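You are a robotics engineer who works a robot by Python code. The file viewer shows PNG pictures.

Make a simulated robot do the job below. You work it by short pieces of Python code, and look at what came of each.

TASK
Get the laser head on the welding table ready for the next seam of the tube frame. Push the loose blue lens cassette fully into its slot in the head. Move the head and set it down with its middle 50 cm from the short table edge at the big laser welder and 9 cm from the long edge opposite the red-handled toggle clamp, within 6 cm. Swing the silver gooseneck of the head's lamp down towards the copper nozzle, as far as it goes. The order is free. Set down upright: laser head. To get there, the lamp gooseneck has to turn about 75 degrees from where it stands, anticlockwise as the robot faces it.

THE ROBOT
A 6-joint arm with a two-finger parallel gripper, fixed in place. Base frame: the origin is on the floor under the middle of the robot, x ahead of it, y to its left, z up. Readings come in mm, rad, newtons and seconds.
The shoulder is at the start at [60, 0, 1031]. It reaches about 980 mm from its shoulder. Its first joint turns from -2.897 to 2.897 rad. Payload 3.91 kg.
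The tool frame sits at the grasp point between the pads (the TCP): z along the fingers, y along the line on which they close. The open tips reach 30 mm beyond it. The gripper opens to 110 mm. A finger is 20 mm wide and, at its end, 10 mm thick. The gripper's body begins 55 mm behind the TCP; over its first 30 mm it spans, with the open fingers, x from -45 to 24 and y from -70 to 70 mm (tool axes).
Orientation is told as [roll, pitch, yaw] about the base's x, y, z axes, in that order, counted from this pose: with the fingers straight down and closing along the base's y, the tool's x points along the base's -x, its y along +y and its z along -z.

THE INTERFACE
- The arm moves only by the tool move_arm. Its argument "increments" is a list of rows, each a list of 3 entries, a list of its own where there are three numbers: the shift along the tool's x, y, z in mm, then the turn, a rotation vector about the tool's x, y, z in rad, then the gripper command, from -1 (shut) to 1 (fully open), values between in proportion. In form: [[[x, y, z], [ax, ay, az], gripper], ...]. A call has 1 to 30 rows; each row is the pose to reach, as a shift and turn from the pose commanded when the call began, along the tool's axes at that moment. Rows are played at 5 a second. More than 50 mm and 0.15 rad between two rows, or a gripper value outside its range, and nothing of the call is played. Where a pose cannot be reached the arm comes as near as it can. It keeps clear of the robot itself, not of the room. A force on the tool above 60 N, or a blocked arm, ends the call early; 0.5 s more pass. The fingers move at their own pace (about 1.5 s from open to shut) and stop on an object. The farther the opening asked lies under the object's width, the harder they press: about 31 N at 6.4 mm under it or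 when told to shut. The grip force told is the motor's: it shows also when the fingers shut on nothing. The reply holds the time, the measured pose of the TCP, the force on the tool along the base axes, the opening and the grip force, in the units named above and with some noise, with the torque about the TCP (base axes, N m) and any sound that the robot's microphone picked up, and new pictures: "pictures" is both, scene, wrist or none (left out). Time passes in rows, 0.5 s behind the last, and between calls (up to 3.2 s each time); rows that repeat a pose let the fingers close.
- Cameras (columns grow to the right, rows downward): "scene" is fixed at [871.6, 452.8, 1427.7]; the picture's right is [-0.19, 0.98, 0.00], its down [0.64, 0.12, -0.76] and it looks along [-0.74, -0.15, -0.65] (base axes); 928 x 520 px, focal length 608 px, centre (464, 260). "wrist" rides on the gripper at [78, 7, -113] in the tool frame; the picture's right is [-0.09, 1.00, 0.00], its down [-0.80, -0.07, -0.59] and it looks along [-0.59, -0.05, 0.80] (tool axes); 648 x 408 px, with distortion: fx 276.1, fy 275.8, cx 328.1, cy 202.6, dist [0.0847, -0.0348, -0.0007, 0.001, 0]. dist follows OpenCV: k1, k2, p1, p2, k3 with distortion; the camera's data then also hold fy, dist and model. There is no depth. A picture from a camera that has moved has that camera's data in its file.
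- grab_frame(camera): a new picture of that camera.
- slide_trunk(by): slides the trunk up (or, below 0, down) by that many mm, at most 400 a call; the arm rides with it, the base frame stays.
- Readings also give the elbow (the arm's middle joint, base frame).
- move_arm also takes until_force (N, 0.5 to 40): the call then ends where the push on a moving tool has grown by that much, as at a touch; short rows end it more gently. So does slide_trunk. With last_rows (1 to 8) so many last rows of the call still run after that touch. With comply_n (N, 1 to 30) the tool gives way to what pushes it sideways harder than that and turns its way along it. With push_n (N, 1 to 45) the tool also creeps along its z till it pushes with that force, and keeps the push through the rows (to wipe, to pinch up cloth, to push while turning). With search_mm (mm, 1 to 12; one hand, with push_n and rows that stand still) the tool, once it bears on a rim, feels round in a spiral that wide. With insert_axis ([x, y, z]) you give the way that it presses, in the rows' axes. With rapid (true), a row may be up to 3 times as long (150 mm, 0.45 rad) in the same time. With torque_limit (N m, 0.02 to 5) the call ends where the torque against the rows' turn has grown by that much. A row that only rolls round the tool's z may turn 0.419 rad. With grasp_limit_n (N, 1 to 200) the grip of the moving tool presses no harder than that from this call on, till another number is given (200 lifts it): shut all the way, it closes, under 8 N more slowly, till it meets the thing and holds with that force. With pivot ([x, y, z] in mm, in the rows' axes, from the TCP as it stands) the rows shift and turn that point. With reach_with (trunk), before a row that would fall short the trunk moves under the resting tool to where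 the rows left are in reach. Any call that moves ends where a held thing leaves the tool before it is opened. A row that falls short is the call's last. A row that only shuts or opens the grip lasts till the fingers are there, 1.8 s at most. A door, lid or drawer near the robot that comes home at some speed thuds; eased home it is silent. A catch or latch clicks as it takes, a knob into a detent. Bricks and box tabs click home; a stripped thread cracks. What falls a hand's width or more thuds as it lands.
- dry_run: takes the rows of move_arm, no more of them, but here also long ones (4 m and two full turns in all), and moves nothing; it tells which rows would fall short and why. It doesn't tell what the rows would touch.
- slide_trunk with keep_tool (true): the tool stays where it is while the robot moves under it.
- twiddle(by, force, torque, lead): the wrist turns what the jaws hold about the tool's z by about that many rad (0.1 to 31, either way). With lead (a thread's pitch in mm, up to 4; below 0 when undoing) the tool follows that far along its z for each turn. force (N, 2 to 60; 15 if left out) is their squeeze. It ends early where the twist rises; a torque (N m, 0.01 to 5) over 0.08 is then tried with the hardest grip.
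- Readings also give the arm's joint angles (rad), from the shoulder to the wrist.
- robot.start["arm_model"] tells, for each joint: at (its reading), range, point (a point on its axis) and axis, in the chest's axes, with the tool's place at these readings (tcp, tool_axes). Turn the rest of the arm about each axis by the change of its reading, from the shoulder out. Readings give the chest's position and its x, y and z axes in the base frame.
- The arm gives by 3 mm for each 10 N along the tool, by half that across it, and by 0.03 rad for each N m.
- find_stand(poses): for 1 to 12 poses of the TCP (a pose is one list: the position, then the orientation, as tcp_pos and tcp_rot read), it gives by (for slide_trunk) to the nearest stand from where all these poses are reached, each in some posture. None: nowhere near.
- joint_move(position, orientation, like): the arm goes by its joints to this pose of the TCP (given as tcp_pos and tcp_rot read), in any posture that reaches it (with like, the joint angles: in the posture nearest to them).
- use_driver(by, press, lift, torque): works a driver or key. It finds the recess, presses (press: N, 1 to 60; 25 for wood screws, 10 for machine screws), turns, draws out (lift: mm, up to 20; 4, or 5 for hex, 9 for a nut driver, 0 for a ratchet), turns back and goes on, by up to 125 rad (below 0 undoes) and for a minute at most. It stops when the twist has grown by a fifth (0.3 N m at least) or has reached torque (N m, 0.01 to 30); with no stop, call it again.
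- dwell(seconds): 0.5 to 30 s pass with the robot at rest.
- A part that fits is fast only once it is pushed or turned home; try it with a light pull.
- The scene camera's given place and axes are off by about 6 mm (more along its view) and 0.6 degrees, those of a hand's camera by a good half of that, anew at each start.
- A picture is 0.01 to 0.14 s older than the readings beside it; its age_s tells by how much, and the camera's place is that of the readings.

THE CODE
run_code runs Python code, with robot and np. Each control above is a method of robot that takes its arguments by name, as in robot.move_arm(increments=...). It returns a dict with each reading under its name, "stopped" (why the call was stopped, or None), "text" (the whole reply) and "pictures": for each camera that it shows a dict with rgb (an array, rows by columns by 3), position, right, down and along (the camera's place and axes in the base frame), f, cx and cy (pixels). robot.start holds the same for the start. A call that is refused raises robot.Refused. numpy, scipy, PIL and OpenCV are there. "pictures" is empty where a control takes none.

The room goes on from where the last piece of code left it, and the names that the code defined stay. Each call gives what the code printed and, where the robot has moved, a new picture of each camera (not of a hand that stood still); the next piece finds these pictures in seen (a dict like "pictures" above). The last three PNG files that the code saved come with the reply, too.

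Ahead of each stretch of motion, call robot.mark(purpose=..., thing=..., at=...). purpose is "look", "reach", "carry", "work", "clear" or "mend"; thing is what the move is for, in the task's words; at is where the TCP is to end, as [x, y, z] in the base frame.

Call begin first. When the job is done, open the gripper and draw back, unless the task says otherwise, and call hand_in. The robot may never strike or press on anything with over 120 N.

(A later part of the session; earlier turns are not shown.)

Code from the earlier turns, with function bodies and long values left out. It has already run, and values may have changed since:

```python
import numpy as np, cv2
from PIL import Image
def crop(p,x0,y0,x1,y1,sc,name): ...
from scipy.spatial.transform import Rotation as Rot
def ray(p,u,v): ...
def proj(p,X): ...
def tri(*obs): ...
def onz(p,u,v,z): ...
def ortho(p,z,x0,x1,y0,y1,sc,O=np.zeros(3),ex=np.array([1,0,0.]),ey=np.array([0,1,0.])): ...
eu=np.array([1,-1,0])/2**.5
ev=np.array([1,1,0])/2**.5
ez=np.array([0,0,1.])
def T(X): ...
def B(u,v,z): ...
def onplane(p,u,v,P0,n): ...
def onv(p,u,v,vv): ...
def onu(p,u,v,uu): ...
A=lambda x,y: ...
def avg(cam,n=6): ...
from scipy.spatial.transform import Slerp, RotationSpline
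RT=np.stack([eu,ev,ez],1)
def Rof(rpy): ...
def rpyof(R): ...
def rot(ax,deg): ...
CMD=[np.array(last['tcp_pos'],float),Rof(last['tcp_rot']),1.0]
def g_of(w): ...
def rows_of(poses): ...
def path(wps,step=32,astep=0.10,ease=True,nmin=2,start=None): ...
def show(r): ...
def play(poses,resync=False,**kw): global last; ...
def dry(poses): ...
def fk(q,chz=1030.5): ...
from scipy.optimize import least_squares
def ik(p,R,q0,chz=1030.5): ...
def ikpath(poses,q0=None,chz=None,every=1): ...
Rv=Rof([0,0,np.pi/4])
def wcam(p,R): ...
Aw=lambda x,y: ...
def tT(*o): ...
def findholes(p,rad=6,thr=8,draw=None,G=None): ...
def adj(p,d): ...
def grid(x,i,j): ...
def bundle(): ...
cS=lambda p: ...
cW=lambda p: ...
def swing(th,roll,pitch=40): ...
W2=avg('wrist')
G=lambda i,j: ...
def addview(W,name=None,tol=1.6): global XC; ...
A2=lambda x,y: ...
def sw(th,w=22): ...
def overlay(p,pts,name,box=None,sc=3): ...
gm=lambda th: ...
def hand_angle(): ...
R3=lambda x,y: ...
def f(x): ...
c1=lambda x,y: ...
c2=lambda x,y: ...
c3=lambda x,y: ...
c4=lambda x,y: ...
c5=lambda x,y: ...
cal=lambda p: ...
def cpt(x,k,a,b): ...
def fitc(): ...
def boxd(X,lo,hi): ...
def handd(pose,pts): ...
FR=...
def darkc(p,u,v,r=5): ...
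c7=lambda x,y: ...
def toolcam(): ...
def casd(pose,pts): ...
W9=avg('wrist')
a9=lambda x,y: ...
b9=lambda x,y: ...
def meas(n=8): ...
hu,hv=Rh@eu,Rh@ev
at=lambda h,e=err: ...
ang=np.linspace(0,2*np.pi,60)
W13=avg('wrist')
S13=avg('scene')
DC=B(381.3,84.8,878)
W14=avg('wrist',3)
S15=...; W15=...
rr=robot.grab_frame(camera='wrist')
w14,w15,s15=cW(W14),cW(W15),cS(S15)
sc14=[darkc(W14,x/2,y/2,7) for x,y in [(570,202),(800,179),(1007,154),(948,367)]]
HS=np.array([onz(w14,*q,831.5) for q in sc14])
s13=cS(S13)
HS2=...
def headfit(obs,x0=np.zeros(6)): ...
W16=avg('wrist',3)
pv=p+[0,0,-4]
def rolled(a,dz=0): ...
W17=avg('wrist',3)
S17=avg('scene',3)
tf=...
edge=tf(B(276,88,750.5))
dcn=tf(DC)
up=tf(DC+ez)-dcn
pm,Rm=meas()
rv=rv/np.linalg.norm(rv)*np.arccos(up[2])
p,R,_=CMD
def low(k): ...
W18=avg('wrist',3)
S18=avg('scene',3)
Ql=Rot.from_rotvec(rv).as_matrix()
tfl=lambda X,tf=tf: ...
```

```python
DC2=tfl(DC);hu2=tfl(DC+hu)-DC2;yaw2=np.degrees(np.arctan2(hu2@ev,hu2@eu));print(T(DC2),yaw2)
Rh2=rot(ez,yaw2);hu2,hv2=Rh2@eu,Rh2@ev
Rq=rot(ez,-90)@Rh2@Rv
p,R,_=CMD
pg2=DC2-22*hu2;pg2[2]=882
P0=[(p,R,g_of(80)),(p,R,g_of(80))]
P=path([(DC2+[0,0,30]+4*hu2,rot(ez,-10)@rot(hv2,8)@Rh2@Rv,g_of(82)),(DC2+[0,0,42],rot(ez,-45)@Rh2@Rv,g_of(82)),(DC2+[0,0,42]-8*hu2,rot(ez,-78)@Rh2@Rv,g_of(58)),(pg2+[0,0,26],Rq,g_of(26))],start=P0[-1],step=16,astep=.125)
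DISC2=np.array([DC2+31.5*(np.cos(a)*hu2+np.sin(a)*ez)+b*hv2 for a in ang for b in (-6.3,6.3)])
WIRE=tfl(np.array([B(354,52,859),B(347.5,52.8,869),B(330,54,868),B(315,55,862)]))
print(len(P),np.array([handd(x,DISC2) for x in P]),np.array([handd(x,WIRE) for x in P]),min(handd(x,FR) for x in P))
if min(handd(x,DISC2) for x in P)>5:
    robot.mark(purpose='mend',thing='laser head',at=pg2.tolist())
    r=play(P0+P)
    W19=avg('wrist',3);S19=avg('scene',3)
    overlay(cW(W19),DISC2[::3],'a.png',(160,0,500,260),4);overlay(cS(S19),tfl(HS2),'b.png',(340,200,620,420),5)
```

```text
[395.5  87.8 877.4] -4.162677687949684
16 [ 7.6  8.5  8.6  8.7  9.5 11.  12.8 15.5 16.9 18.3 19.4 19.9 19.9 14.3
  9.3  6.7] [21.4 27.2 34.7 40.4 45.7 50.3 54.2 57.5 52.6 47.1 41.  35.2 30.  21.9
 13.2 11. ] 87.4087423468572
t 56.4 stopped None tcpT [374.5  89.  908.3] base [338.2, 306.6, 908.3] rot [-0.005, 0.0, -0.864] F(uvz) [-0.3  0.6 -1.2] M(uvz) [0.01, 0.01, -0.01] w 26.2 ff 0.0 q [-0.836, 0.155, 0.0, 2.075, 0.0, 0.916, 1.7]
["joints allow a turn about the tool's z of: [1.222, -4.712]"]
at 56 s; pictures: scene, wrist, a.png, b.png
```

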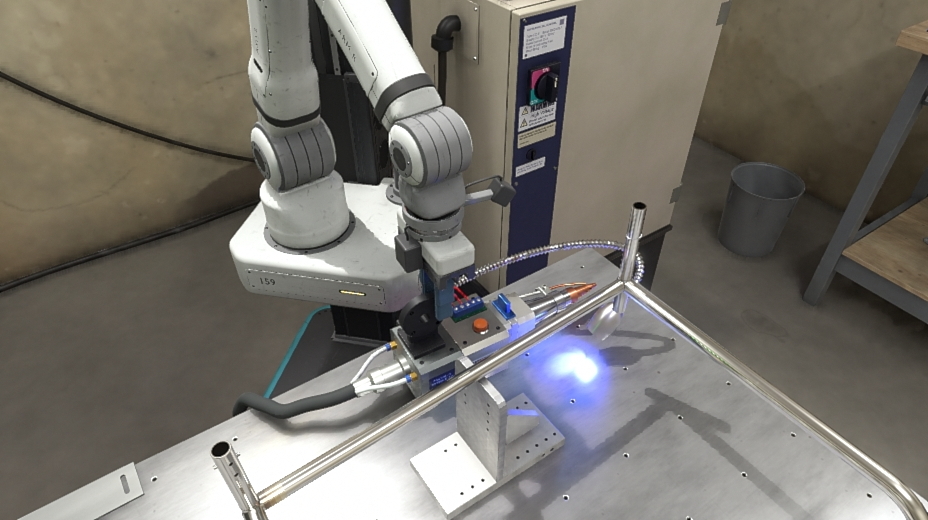

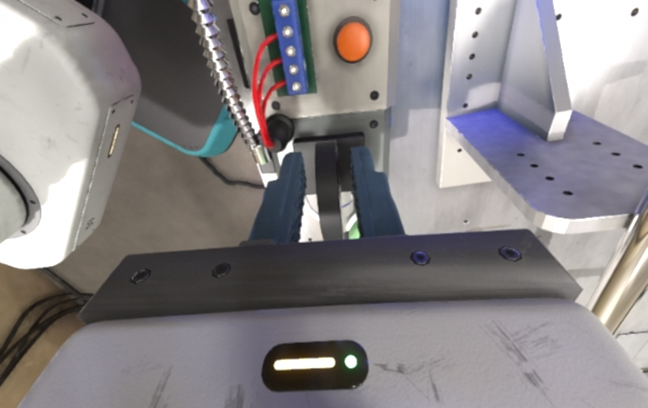

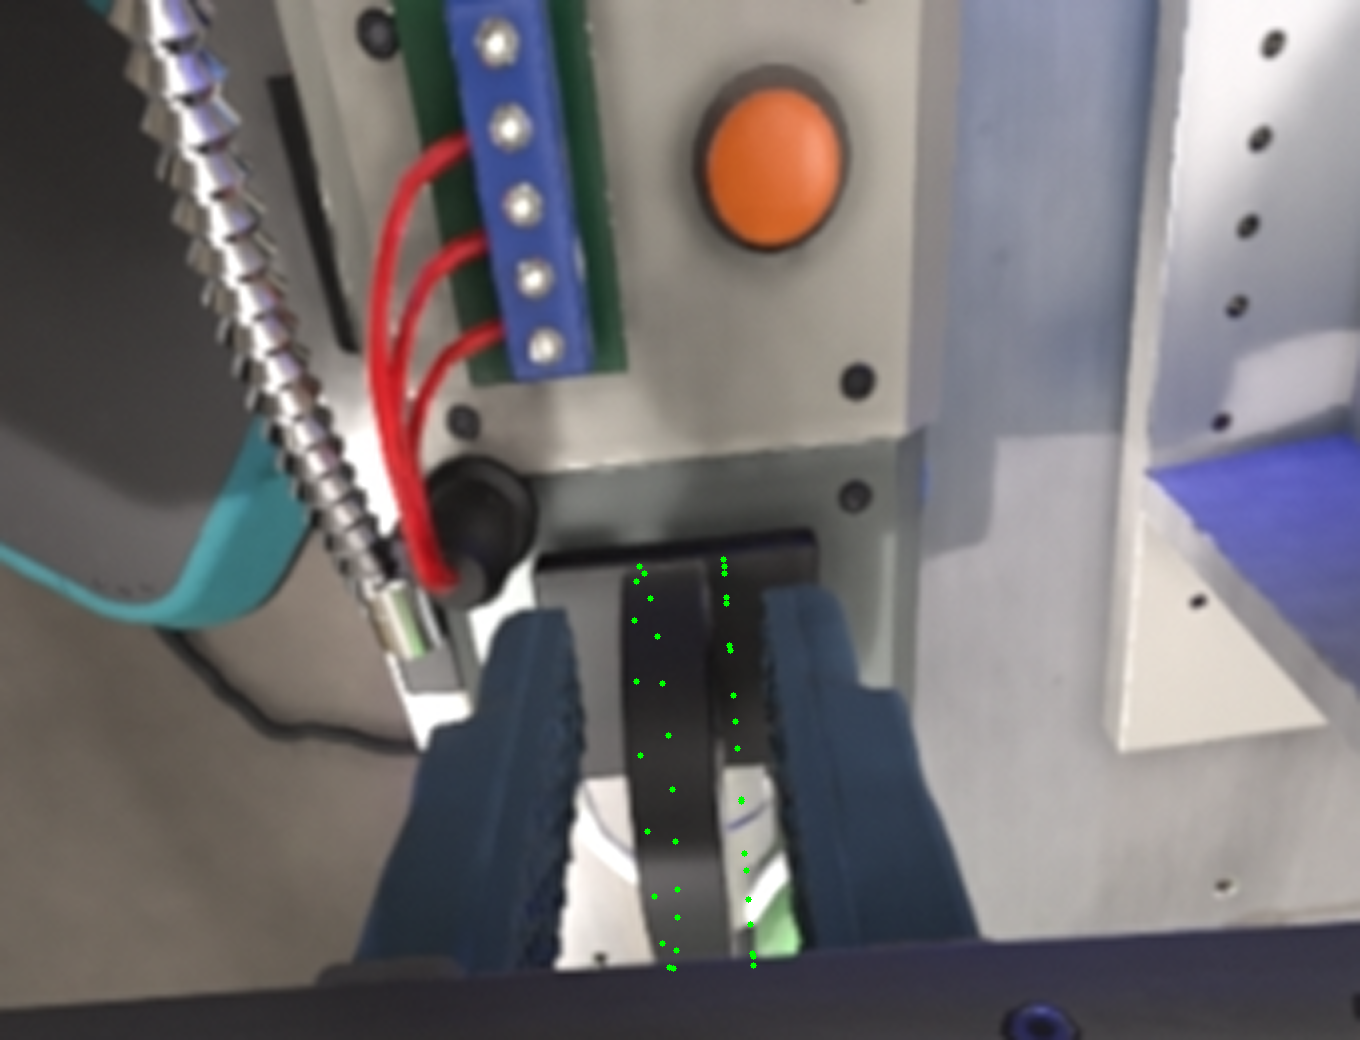

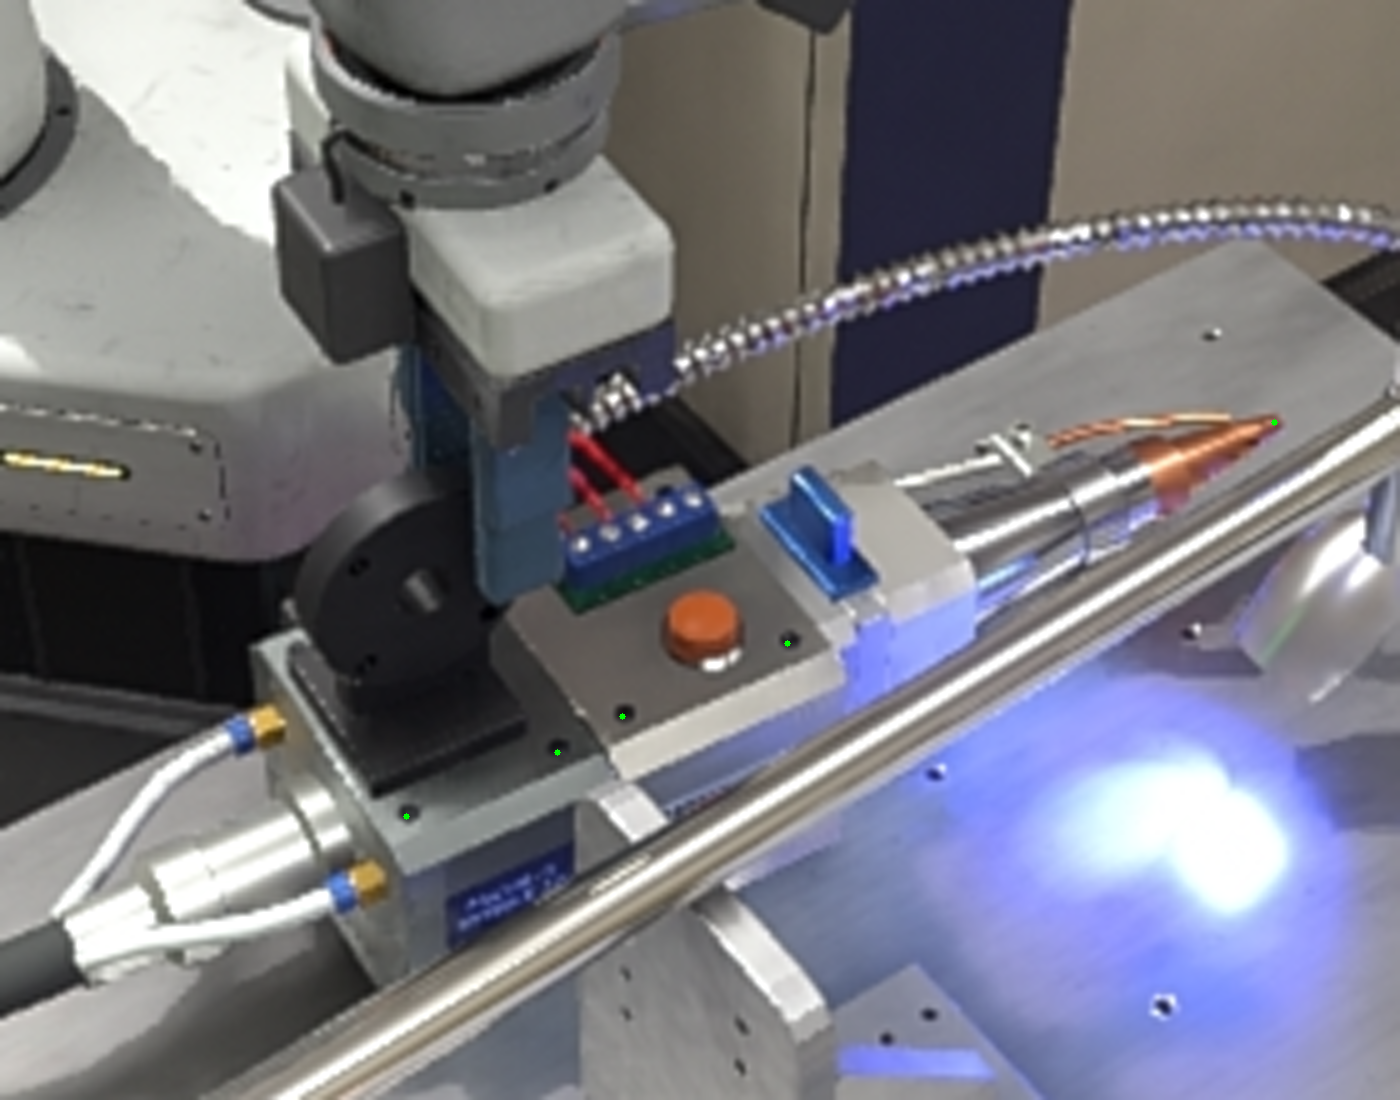

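```python
pg2=pg2-0.6*hv2-0.8*hu2
P=path([(pg2,Rq,g_of(21))],step=10)+[(pg2,Rq,-1),(pg2,Rq,-1)]
r=play(P)
W20=avg('wrist',3);S20=avg('scene',3)
if 8<r['width']<15 and not r['stopped']:
    robot.mark(purpose='carry',thing='laser head',at=(pg2+180*eu).tolist())
    r=play([(pg2+[0,0,h],Rq,-1) for h in (2,5,9,13,17,21,24,25,25)])
    W21=avg('wrist',3);S21=avg('scene',3)
    overlay(cS(S21),tfl(HS2)+[0,0,r['tcp_pos'][2]-882],'a.png',(200,180,700,480),3)
    Image.fromarray(np.vstack([W20['rgb'][:250],W21['rgb'][:250]])).resize((1296,1000),Image.BICUBIC).save('b.png')
```

```text
t 58.3 stopped None tcpT [373.5  89.  881.7] base [337.5, 307.3, 881.7] rot [0.002, -0.001, -0.858] F(uvz) [ 0.6 -1.6  0.6] M(uvz) [0.1, 0.01, 0.22] w 12.1 ff 31.1 q [-0.838, 0.192, 0.0, 2.114, 0.0, 0.838, 1.695]
['mean force: [-0.45, -1.48, 1.19]', "joints allow a turn about the tool's z of: [1.222, -4.712]"]
t 60.3 stopped None tcpT [373.1  89.  899.8] base [337.2, 307.6, 899.8] rot [-0.003, 0.0, -0.865] F(uvz) [  0.6  -1.7 -22.9] M(uvz) [0.13, -0.08, -0.05] w 12.0 ff 30.8 q [-0.84, 0.164, 0.0, 2.093, -0.003, 0.887, 1.707]
["joints allow a turn about the tool's z of: [1.222, -4.712]"]
at 60 s; pictures: scene, wrist, a.png, b.png
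```

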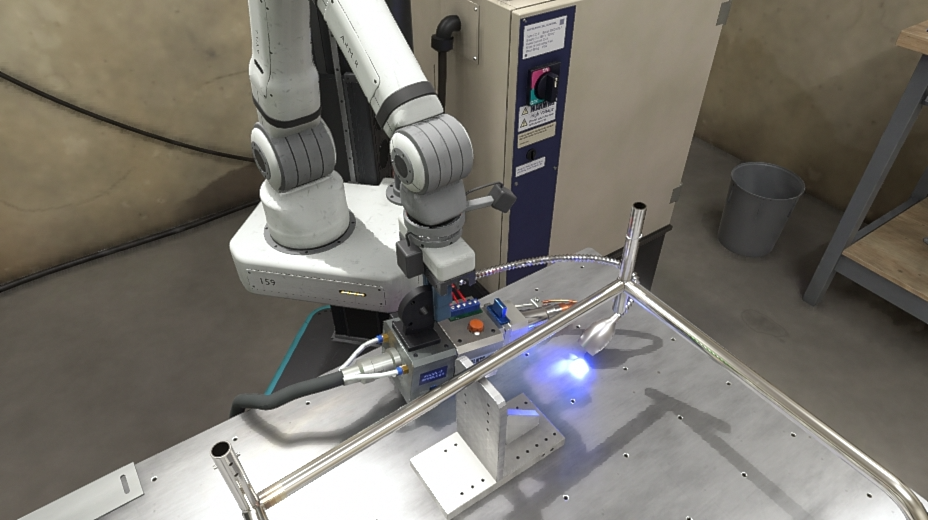

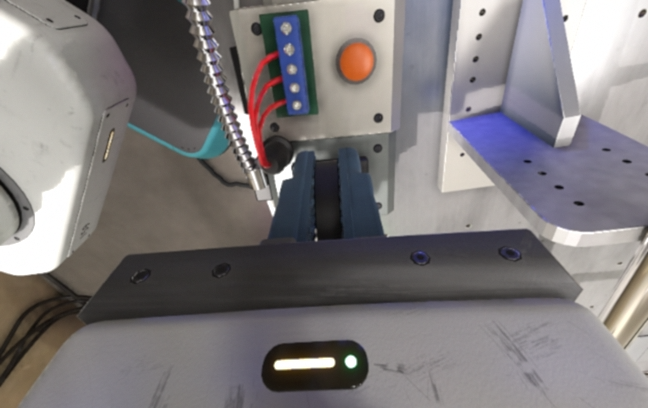

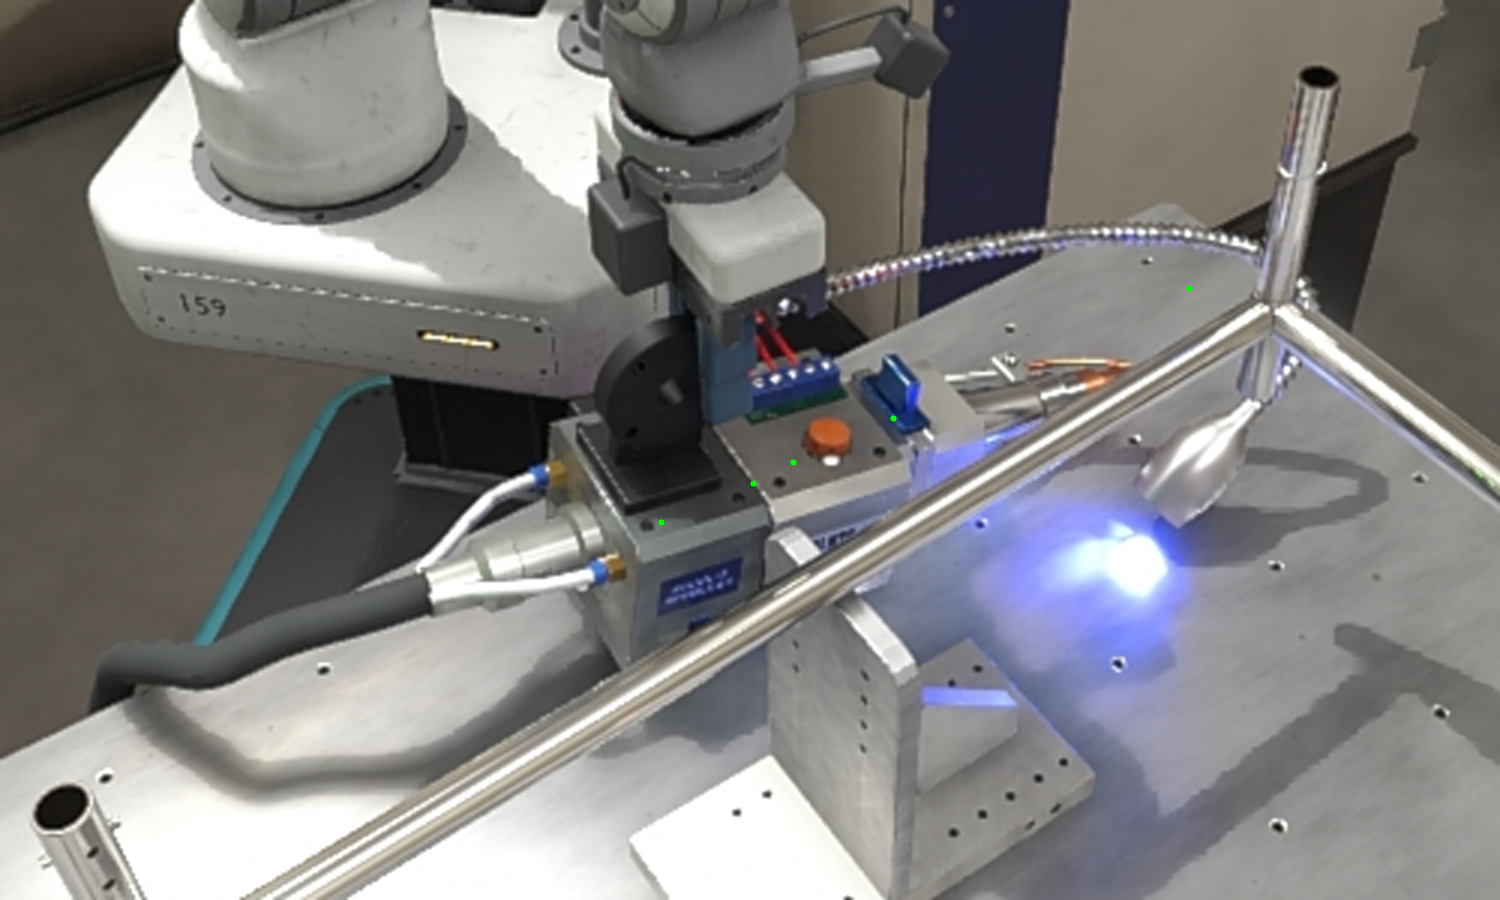

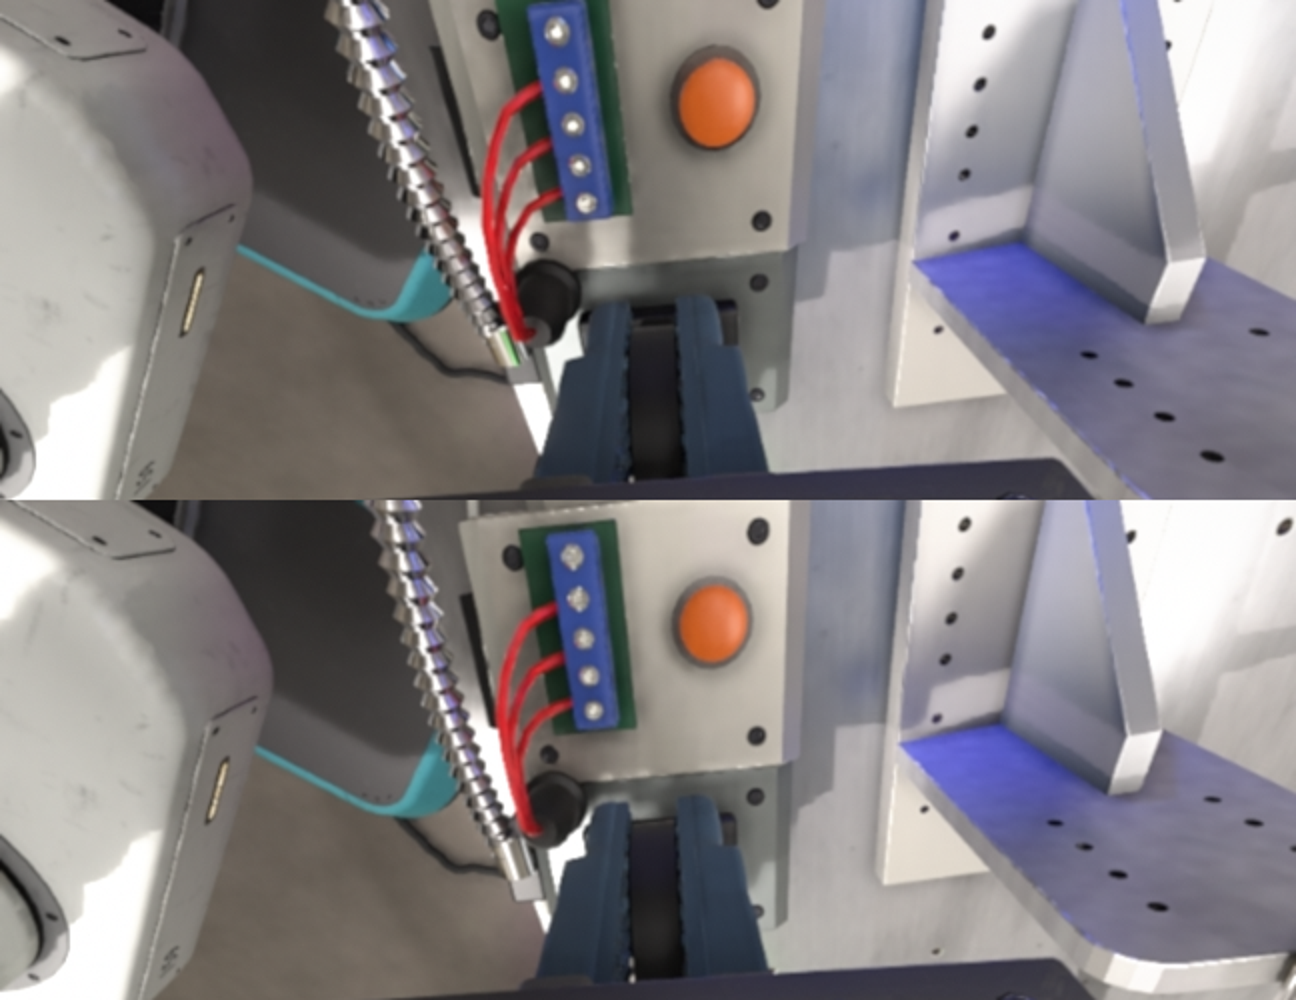

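```python
w20,s20=cW(W20),cS(S20)
KS=np.array([onz(w20,*darkc(W20,x/2,y/2,7),831.5) for x,y in [(487,24),(540,241),(761,220),(759,282)]]+[onz(w20,*darkc(W20,758/2,395/2,3),831.5)]);print(T(KS))
KS2=np.array([onz(cS(S19),340+x/5,200+y/5,831.5) for x,y in [(409,813),(559,748),(625,713),(791,639)]]);print(T(KS2))
LAMP=tfl(np.array([B(156,177,791),B(142,177,779)]));EDG=tfl(np.array([B(276,88,750.5),B(409,83,750.5)]));EDG[:,2]=750.8
DCold=DC;DC=pg2.copy()
W22=avg('wrist',3);S22=avg('scene',3)
def obs21(W,S): return [(cW(W),KS[:4],[darkc(W,x/2,(y-500)/2,6) for x,y in [(513,557),(549,754),(757,736),(755,797)]]),(cS(S),KS2,[darkc(S,200+x/3,180+y/3,3) for x,y in [(647,525),(738,497),(779,482),(879,451)]])]
for W,S in ((W21,S21),(W22,S22)):
    tf2=headfit(obs21(W,S));print(T(tf2(EDG)),T(tf2(LAMP)))
```

```text
[[298.8  60.4 831.5]
 [351.2  55.7 831.5]
 [355.3 121.6 831.5]
 [374.6 119.8 831.5]
 [417.2 116.7 831.5]]
[[417.9 119.6 831.5]
 [374.2 122.8 831.5]
 [353.1 122.5 831.5]
 [301.  125.7 831.5]]
shift [-0.  -2.7  9.6] rot deg [ 1.5 -9.4 -0.1] res 0.9438326413873597
[[312.7  95.1 748.9]
 [443.8  85.6 770.3]] [[190.6 187.2 771.3]
 [178.8 187.9 757.2]]
shift [-0.  -2.8  9.5] rot deg [ 1.5 -9.4 -0.1] res 0.9715789415213294
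[[312.8  95.2 748.9]
 [443.8  85.7 770.3]] [[190.6 187.1 771.3]
 [178.7 187.9 757.2]]
at 60 s; pictures: none, as the robot has not moved
```

```python
p,R,_=CMD
Rt=rot(ez,5)@R
robot.mark(purpose='carry',thing='laser head',at=(p+176*eu+[0,0,-17]).tolist())
P=path([(p+12*eu+[0,0,5],rot(ez,1)@R,-1),(p+60*eu+[0,0,8],Rt,-1)],step=8)
r=play(P)
W23=avg('wrist',3);S23=avg('scene',3)
def track(W,S,tfp,Wp):
    a,b=cW(Wp),cW(W);Ma,Mb=[np.stack([c['right'],c['down'],c['along']],1) for c in (a,b)]
    pred=lambda X:b['position']+(tfp(X)-a['position'])@Ma@Mb.T
    uvw=[darkc(W,*darkc(W,*q,6),6) for q in proj(b,pred(KS[:4]))];print('slip px',(np.array(uvw)-proj(b,pred(KS[:4]))).tolist())
    return pred,uvw
pred,uvw=track(W23,S23,tf2,W22)
print(T(pred(EDG)),T(pred(LAMP)))
overlay(cS(S23),pred(KS2),'a.png',(150,180,700,500),3)
Image.fromarray(np.vstack([W22['rgb'][:250],W23['rgb'][:250]])).resize((1296,1000),Image.BICUBIC).save('b.png')
```

```text
t 63.5 stopped None tcpT [432.9  87.3 914.4] base [378.3, 264.1, 914.4] rot [-0.002, 0.003, -0.778] F(uvz) [ -0.1  -0.9 -24.2] M(uvz) [0.06, 0.02, -0.1] w 12.1 ff 30.7 q [-0.691, 0.141, 0.0, 2.072, 0.003, 0.93, 1.466]
["joints allow a turn about the tool's z of: [1.396, -4.363]"]
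slip px [[5.0611222891421335, 4.646361037577982], [2.4026813250090413, -1.516186750947142], [-2.2236031514315187, 0.15522622836998323], [-2.0134590867387487, -1.1369143516890574]]
[[371.1  90.9 765.5]
 [502.5  93.  786.2]] [[241.4 171.8 788.5]
 [229.5 171.6 774.4]]
at 64 s; pictures: scene, wrist, a.png, b.png
```

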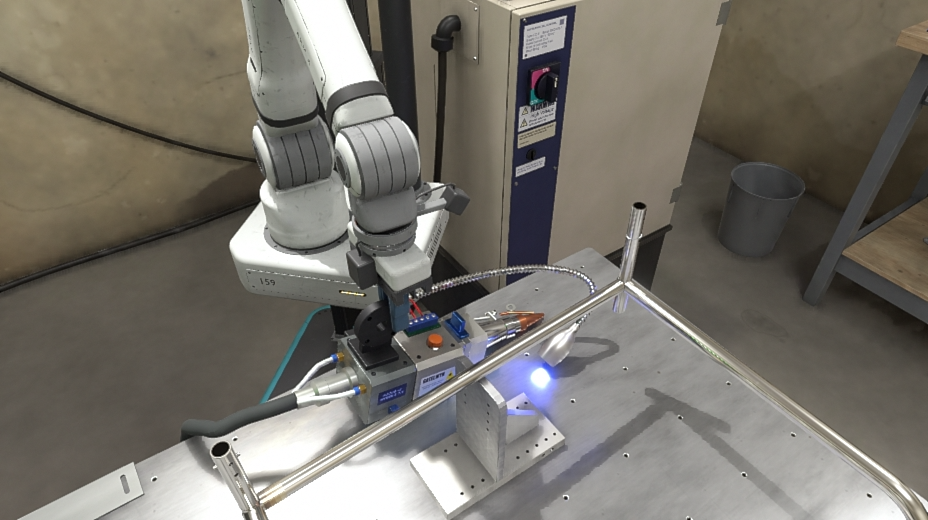

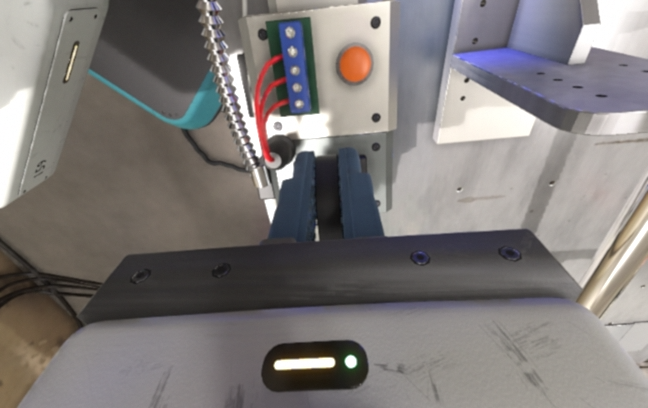

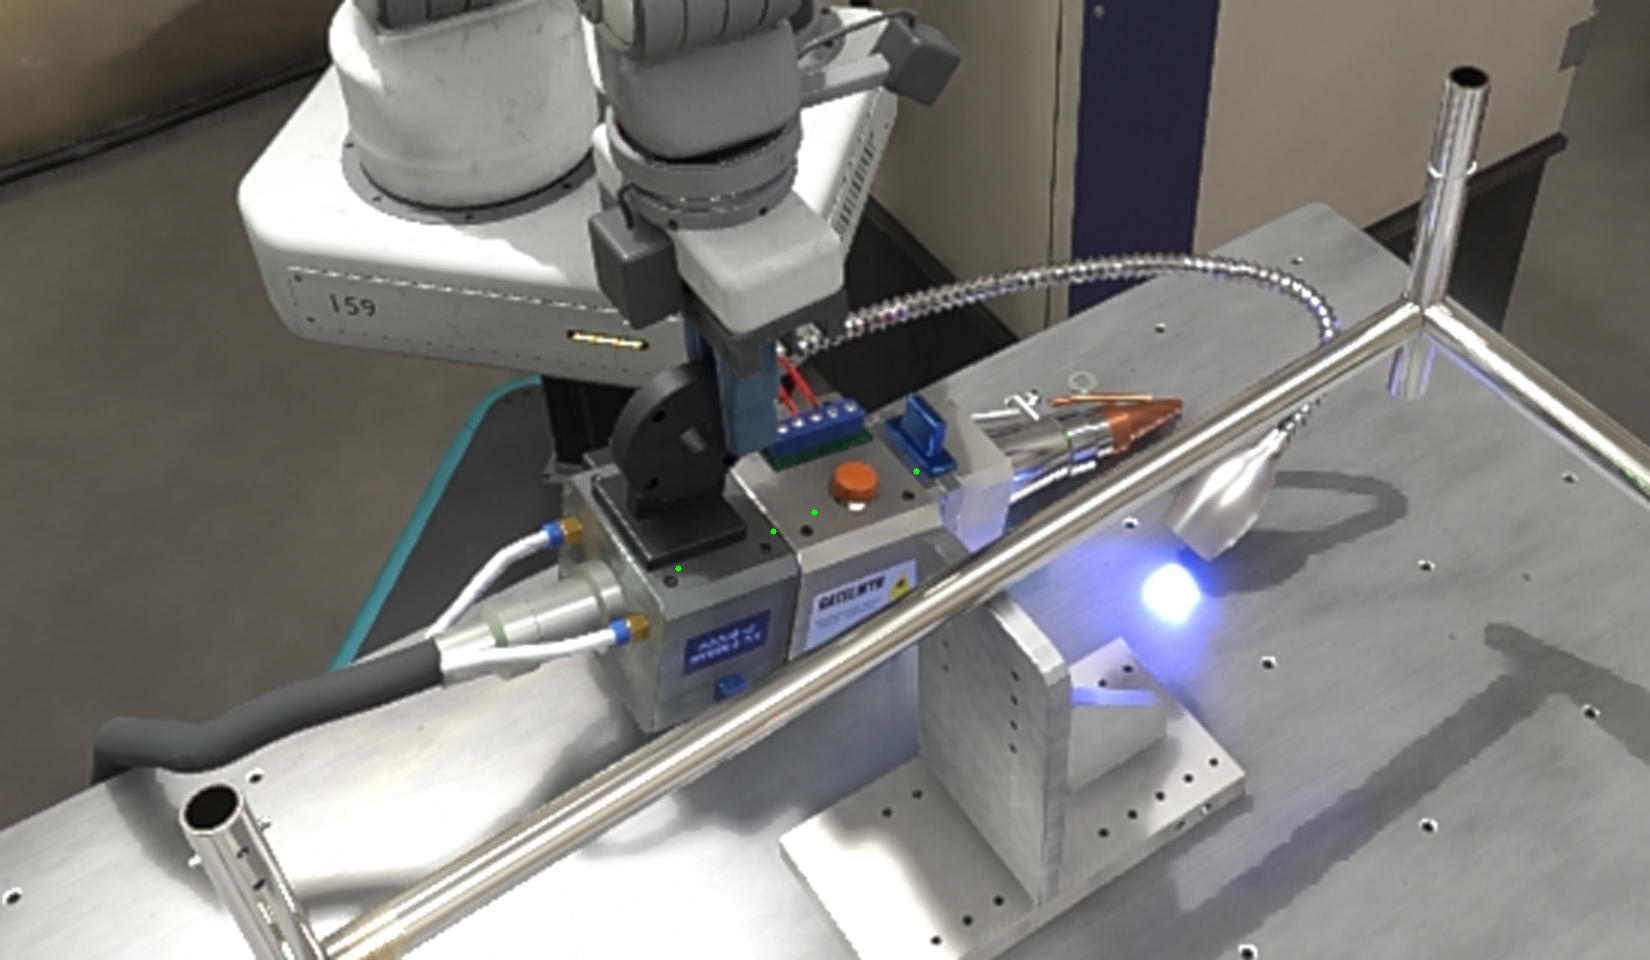

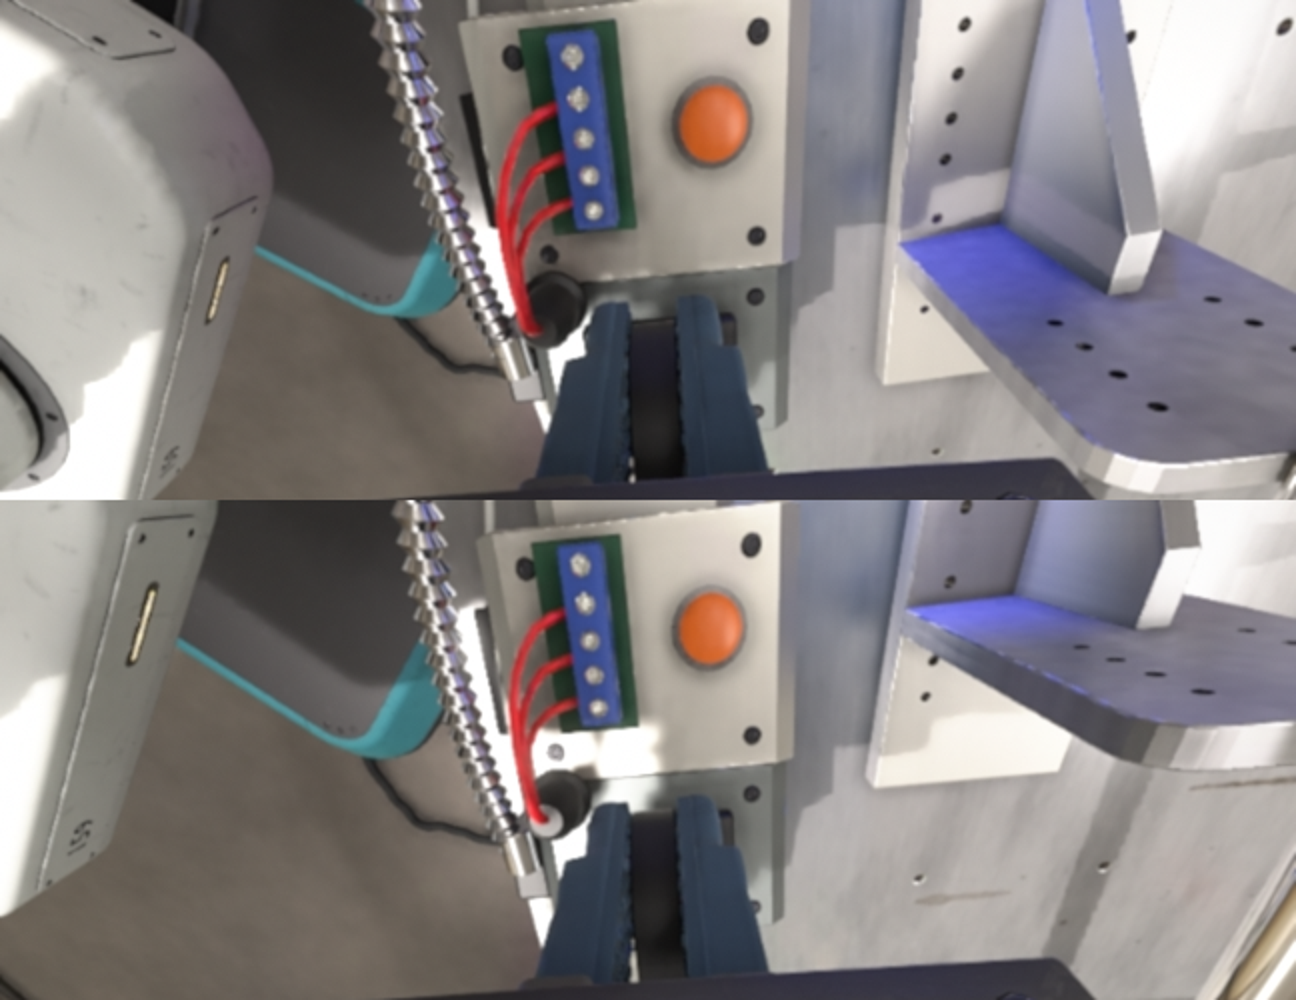

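```python
W24=avg('wrist',3);S24=avg('scene',3)
def obs23(W,S): return [(cW(W),KS[:4],[darkc(W,x/2,(y-500)/2,6) for x,y in [(525,568),(556,751),(752,735),(751,793)]]),(cS(S),KS2,[darkc(S,150+x/3,180+y/3,3) for x,y in [(671,581),(765,548),(807,530),(908,496)]])]
for W,S in ((W23,S23),(W24,S24)):
    tf3=headfit(obs23(W,S));print(T(tf3(EDG)),T(tf3(LAMP)),T(tf3(DC2)))
pm,Rm=meas();print(T(pm),T(CMD[0]),'disc in tool',Rm.T@(tf3(DC2)-pm))
overlay(cS(S24),np.r_[tf3(KS2),tf3(LAMP)],'a.png',(340,240,640,440),5)
```

```text
shift [60.1 -1.7 17.1] rot deg [  1.4 -11.8   4.2] res 0.9372814927152149
[[378.8  90.8 753.9]
 [509.1  91.2 781.1]] [[249.3 173.5 770. ]
 [238.  173.3 755.3]] [456.   87.8 899.3]
shift [60.1 -1.7 17.2] rot deg [  1.3 -11.8   4.2] res 0.8803079268007536
[[378.7  90.7 754. ]
 [509.   91.  781.1]] [[249.2 173.5 770. ]
 [238.  173.3 755.4]] [456.1  87.9 899.3]
[433.1  87.4 915.5] [432.7  88.9 915. ] disc in tool [-23.1   0.4  16.1]
at 64 s; pictures: a.png
```

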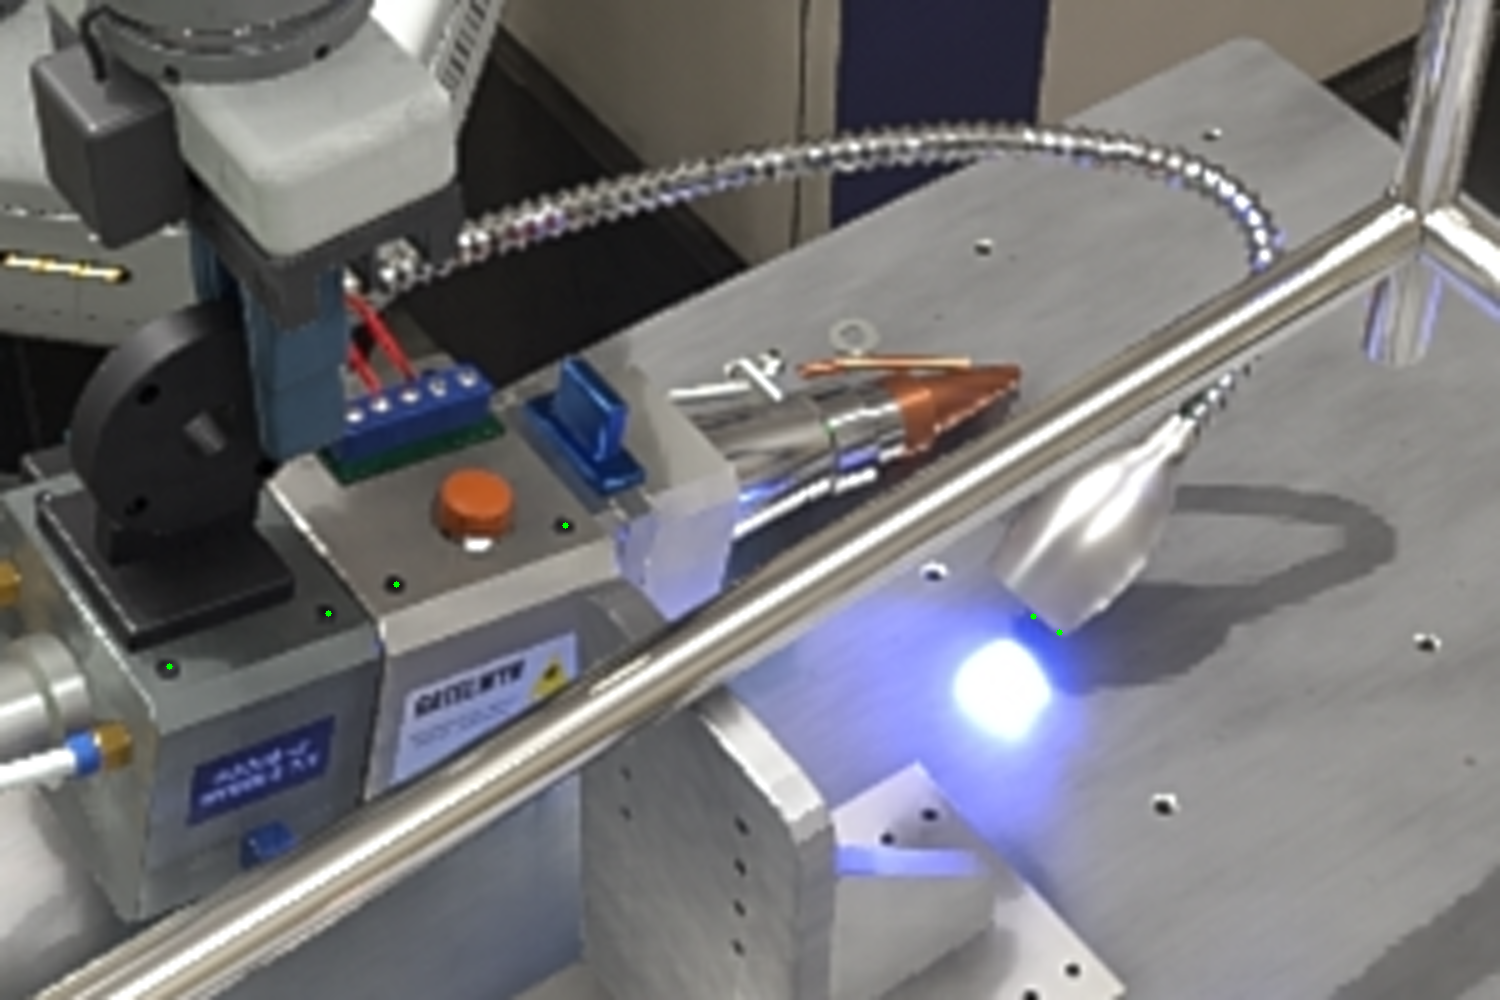

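```python
s24=cS(S24)
print('plate',[T(onz(s24,u/2,v/2,753)) for u,v in [(267,925),(287,989),(36,1039),(195,1039)]],'tip',onv(s24,340+1018/5,240+374/5,90))
p,R,_=CMD
P=path([(p+30*eu+[0,0,2.5],R,-1),(p+94*eu+[0,0,3.5],R,-1)],step=8)
r=play(P)
W25=avg('wrist',3);S25=avg('scene',3)
pred,uvw=track(W25,S25,tf3,W24)
print(T(pred(EDG)),T(pred(LAMP)))
overlay(cS(S25),np.r_[pred(KS2),[onz(s24,u/2,v/2,753) for u,v in [(267,925),(287,989)]]],'a.png',(50,220,620,520),3)
Image.fromarray(np.vstack([W24['rgb'][:250],W25['rgb'][:250]])).resize((1296,1000),Image.BICUBIC).save('b.png')
```

```text
plate [array([767.7,  -4. , 753. ]), array([766.9,  47.8, 753. ]), array([894.5,  -1.5, 753. ]), array([818. ,  50.3, 753. ])] tip [184.6  90.  759.8]
t 66.6 stopped None tcpT [526.2  87.8 918.4] base [444.7, 198.5, 918.4] rot [-0.004, 0.003, -0.778] F(uvz) [ -0.3  -0.3 -25.6] M(uvz) [0.09, 0.08, -0.17] w 12.0 ff 31.3 q [-0.475, 0.178, 0.0, 2.009, 0.003, 0.956, 1.251]
["joints allow a turn about the tool's z of: [1.745, -4.189]"]
slip px [[1.5706421595746178, 4.084828158884392], [0.7881228301754959, 0.5462736094485052], [0.10401540808624077, -0.005279686989979382], [0.45561321825726964, -0.12520073948394383]]
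[[472.   88.8 758. ]
 [602.2  89.1 785.1]] [[342.6 171.8 773.8]
 [331.3 171.6 759.2]]
at 67 s; pictures: scene, wrist, a.png, b.png
```

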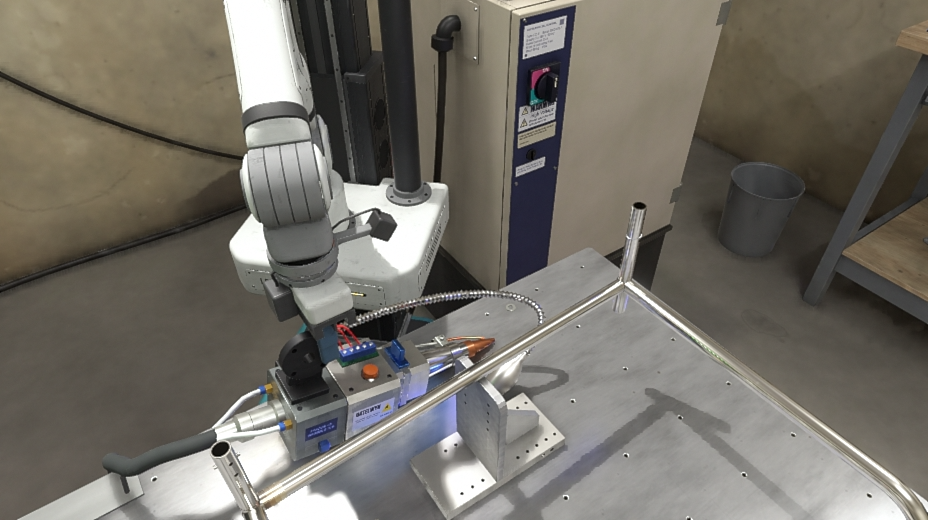

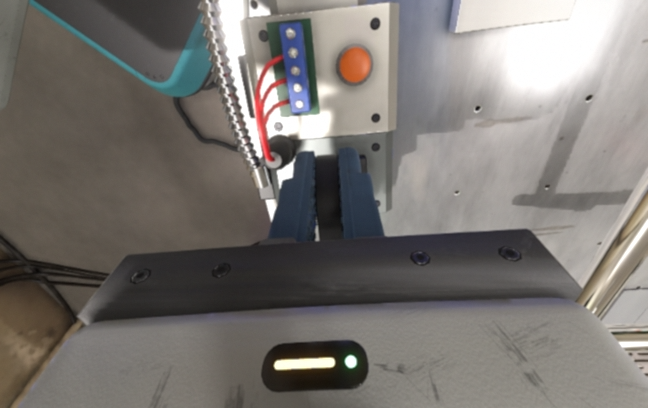

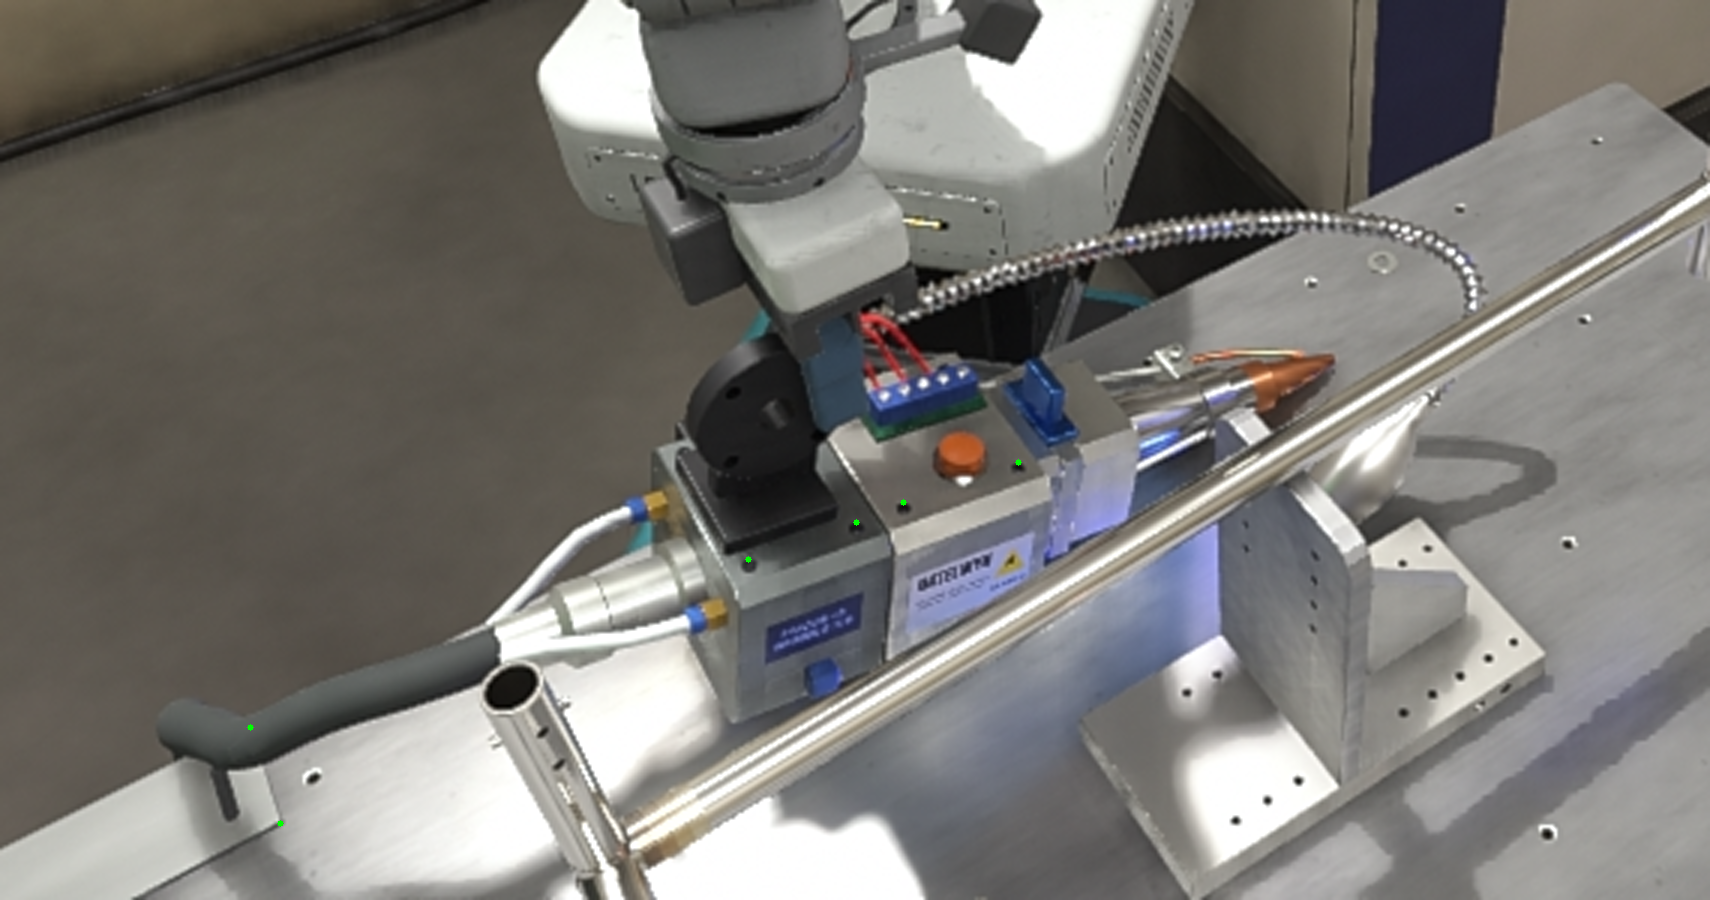

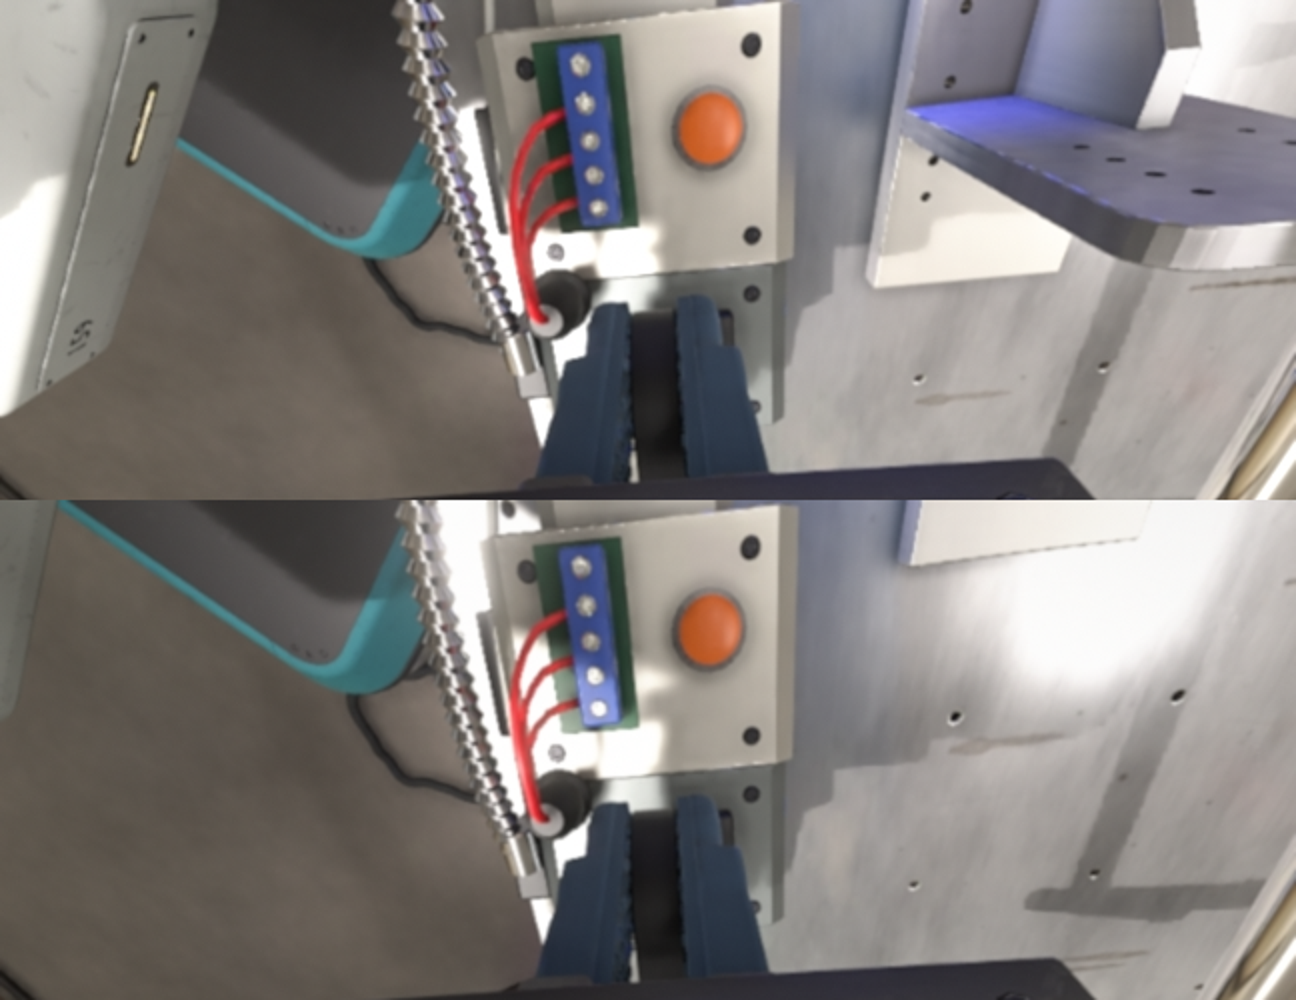

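```python
W26=avg('wrist',3);S26=avg('scene',3)
tf4=headfit([(cW(W26),KS[:4],[darkc(W26,x/2,(y-500)/2,5) for x,y in [(527,571),(557,752),(751,736),(751,794)]]),(cS(S26),KS2,[darkc(S26,50+x/3,220+y/3,3) for x,y in [(748,564),(856,526),(903,507),(1018,466)]])])
edge=tf4(EDG[0]);up=tf4(DC2+ez)-tf4(DC2);print(T(tf4(EDG)),T(tf4(LAMP)))
rv=np.cross(up,ez);rv=rv/np.linalg.norm(rv)*np.arccos(up[2]);dz=edge[2]-749.3
p,R,_=CMD
def low(k,d):
    Q=Rot.from_rotvec(rv*k).as_matrix();return (edge+Q@(p-edge)-[0,0,d],Q@R,-1)
P=[low(0,dz*.2),low(.03,dz*.55),low(.08,dz*.9)]+[low(k,dz+2*k) for k in (.17,.28,.4,.52,.64,.75,.84,.91,.96,1)]
robot.mark(purpose='carry',thing='laser head',at=P[-1][0].tolist())
r=play(P)
W27=avg('wrist',3);S27=avg('scene',3)
Ql2=Rot.from_rotvec(rv).as_matrix();tf5=lambda X:edge+(tf4(X)-edge)@Ql2.T-[0,0,dz-1.5]
overlay(cS(S27),tf5(KS2),'a.png',(50,220,620,520),3)
```

```text
shift [66.3 60.3 89. ] rot deg [-84.5 -61.1 -18.2] res 107.54749316719847
[[ 448.6   -2.1  938.5]
 [ 513.2   52.6 1041.2]] [[440.1  -2.2 784.2]
 [437.5 -18.8 776.6]]
Traceback (most recent call last):
  File "code44", line 11, in <module>
    r=play(P)
  File "code6", line 32, in play
    r=robot.move_arm(increments=rows_of(poses),**kw);last=r
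Refused: row 2 steps farther than a row can; nothing moved
at 67 s; pictures: scene, wrist
```

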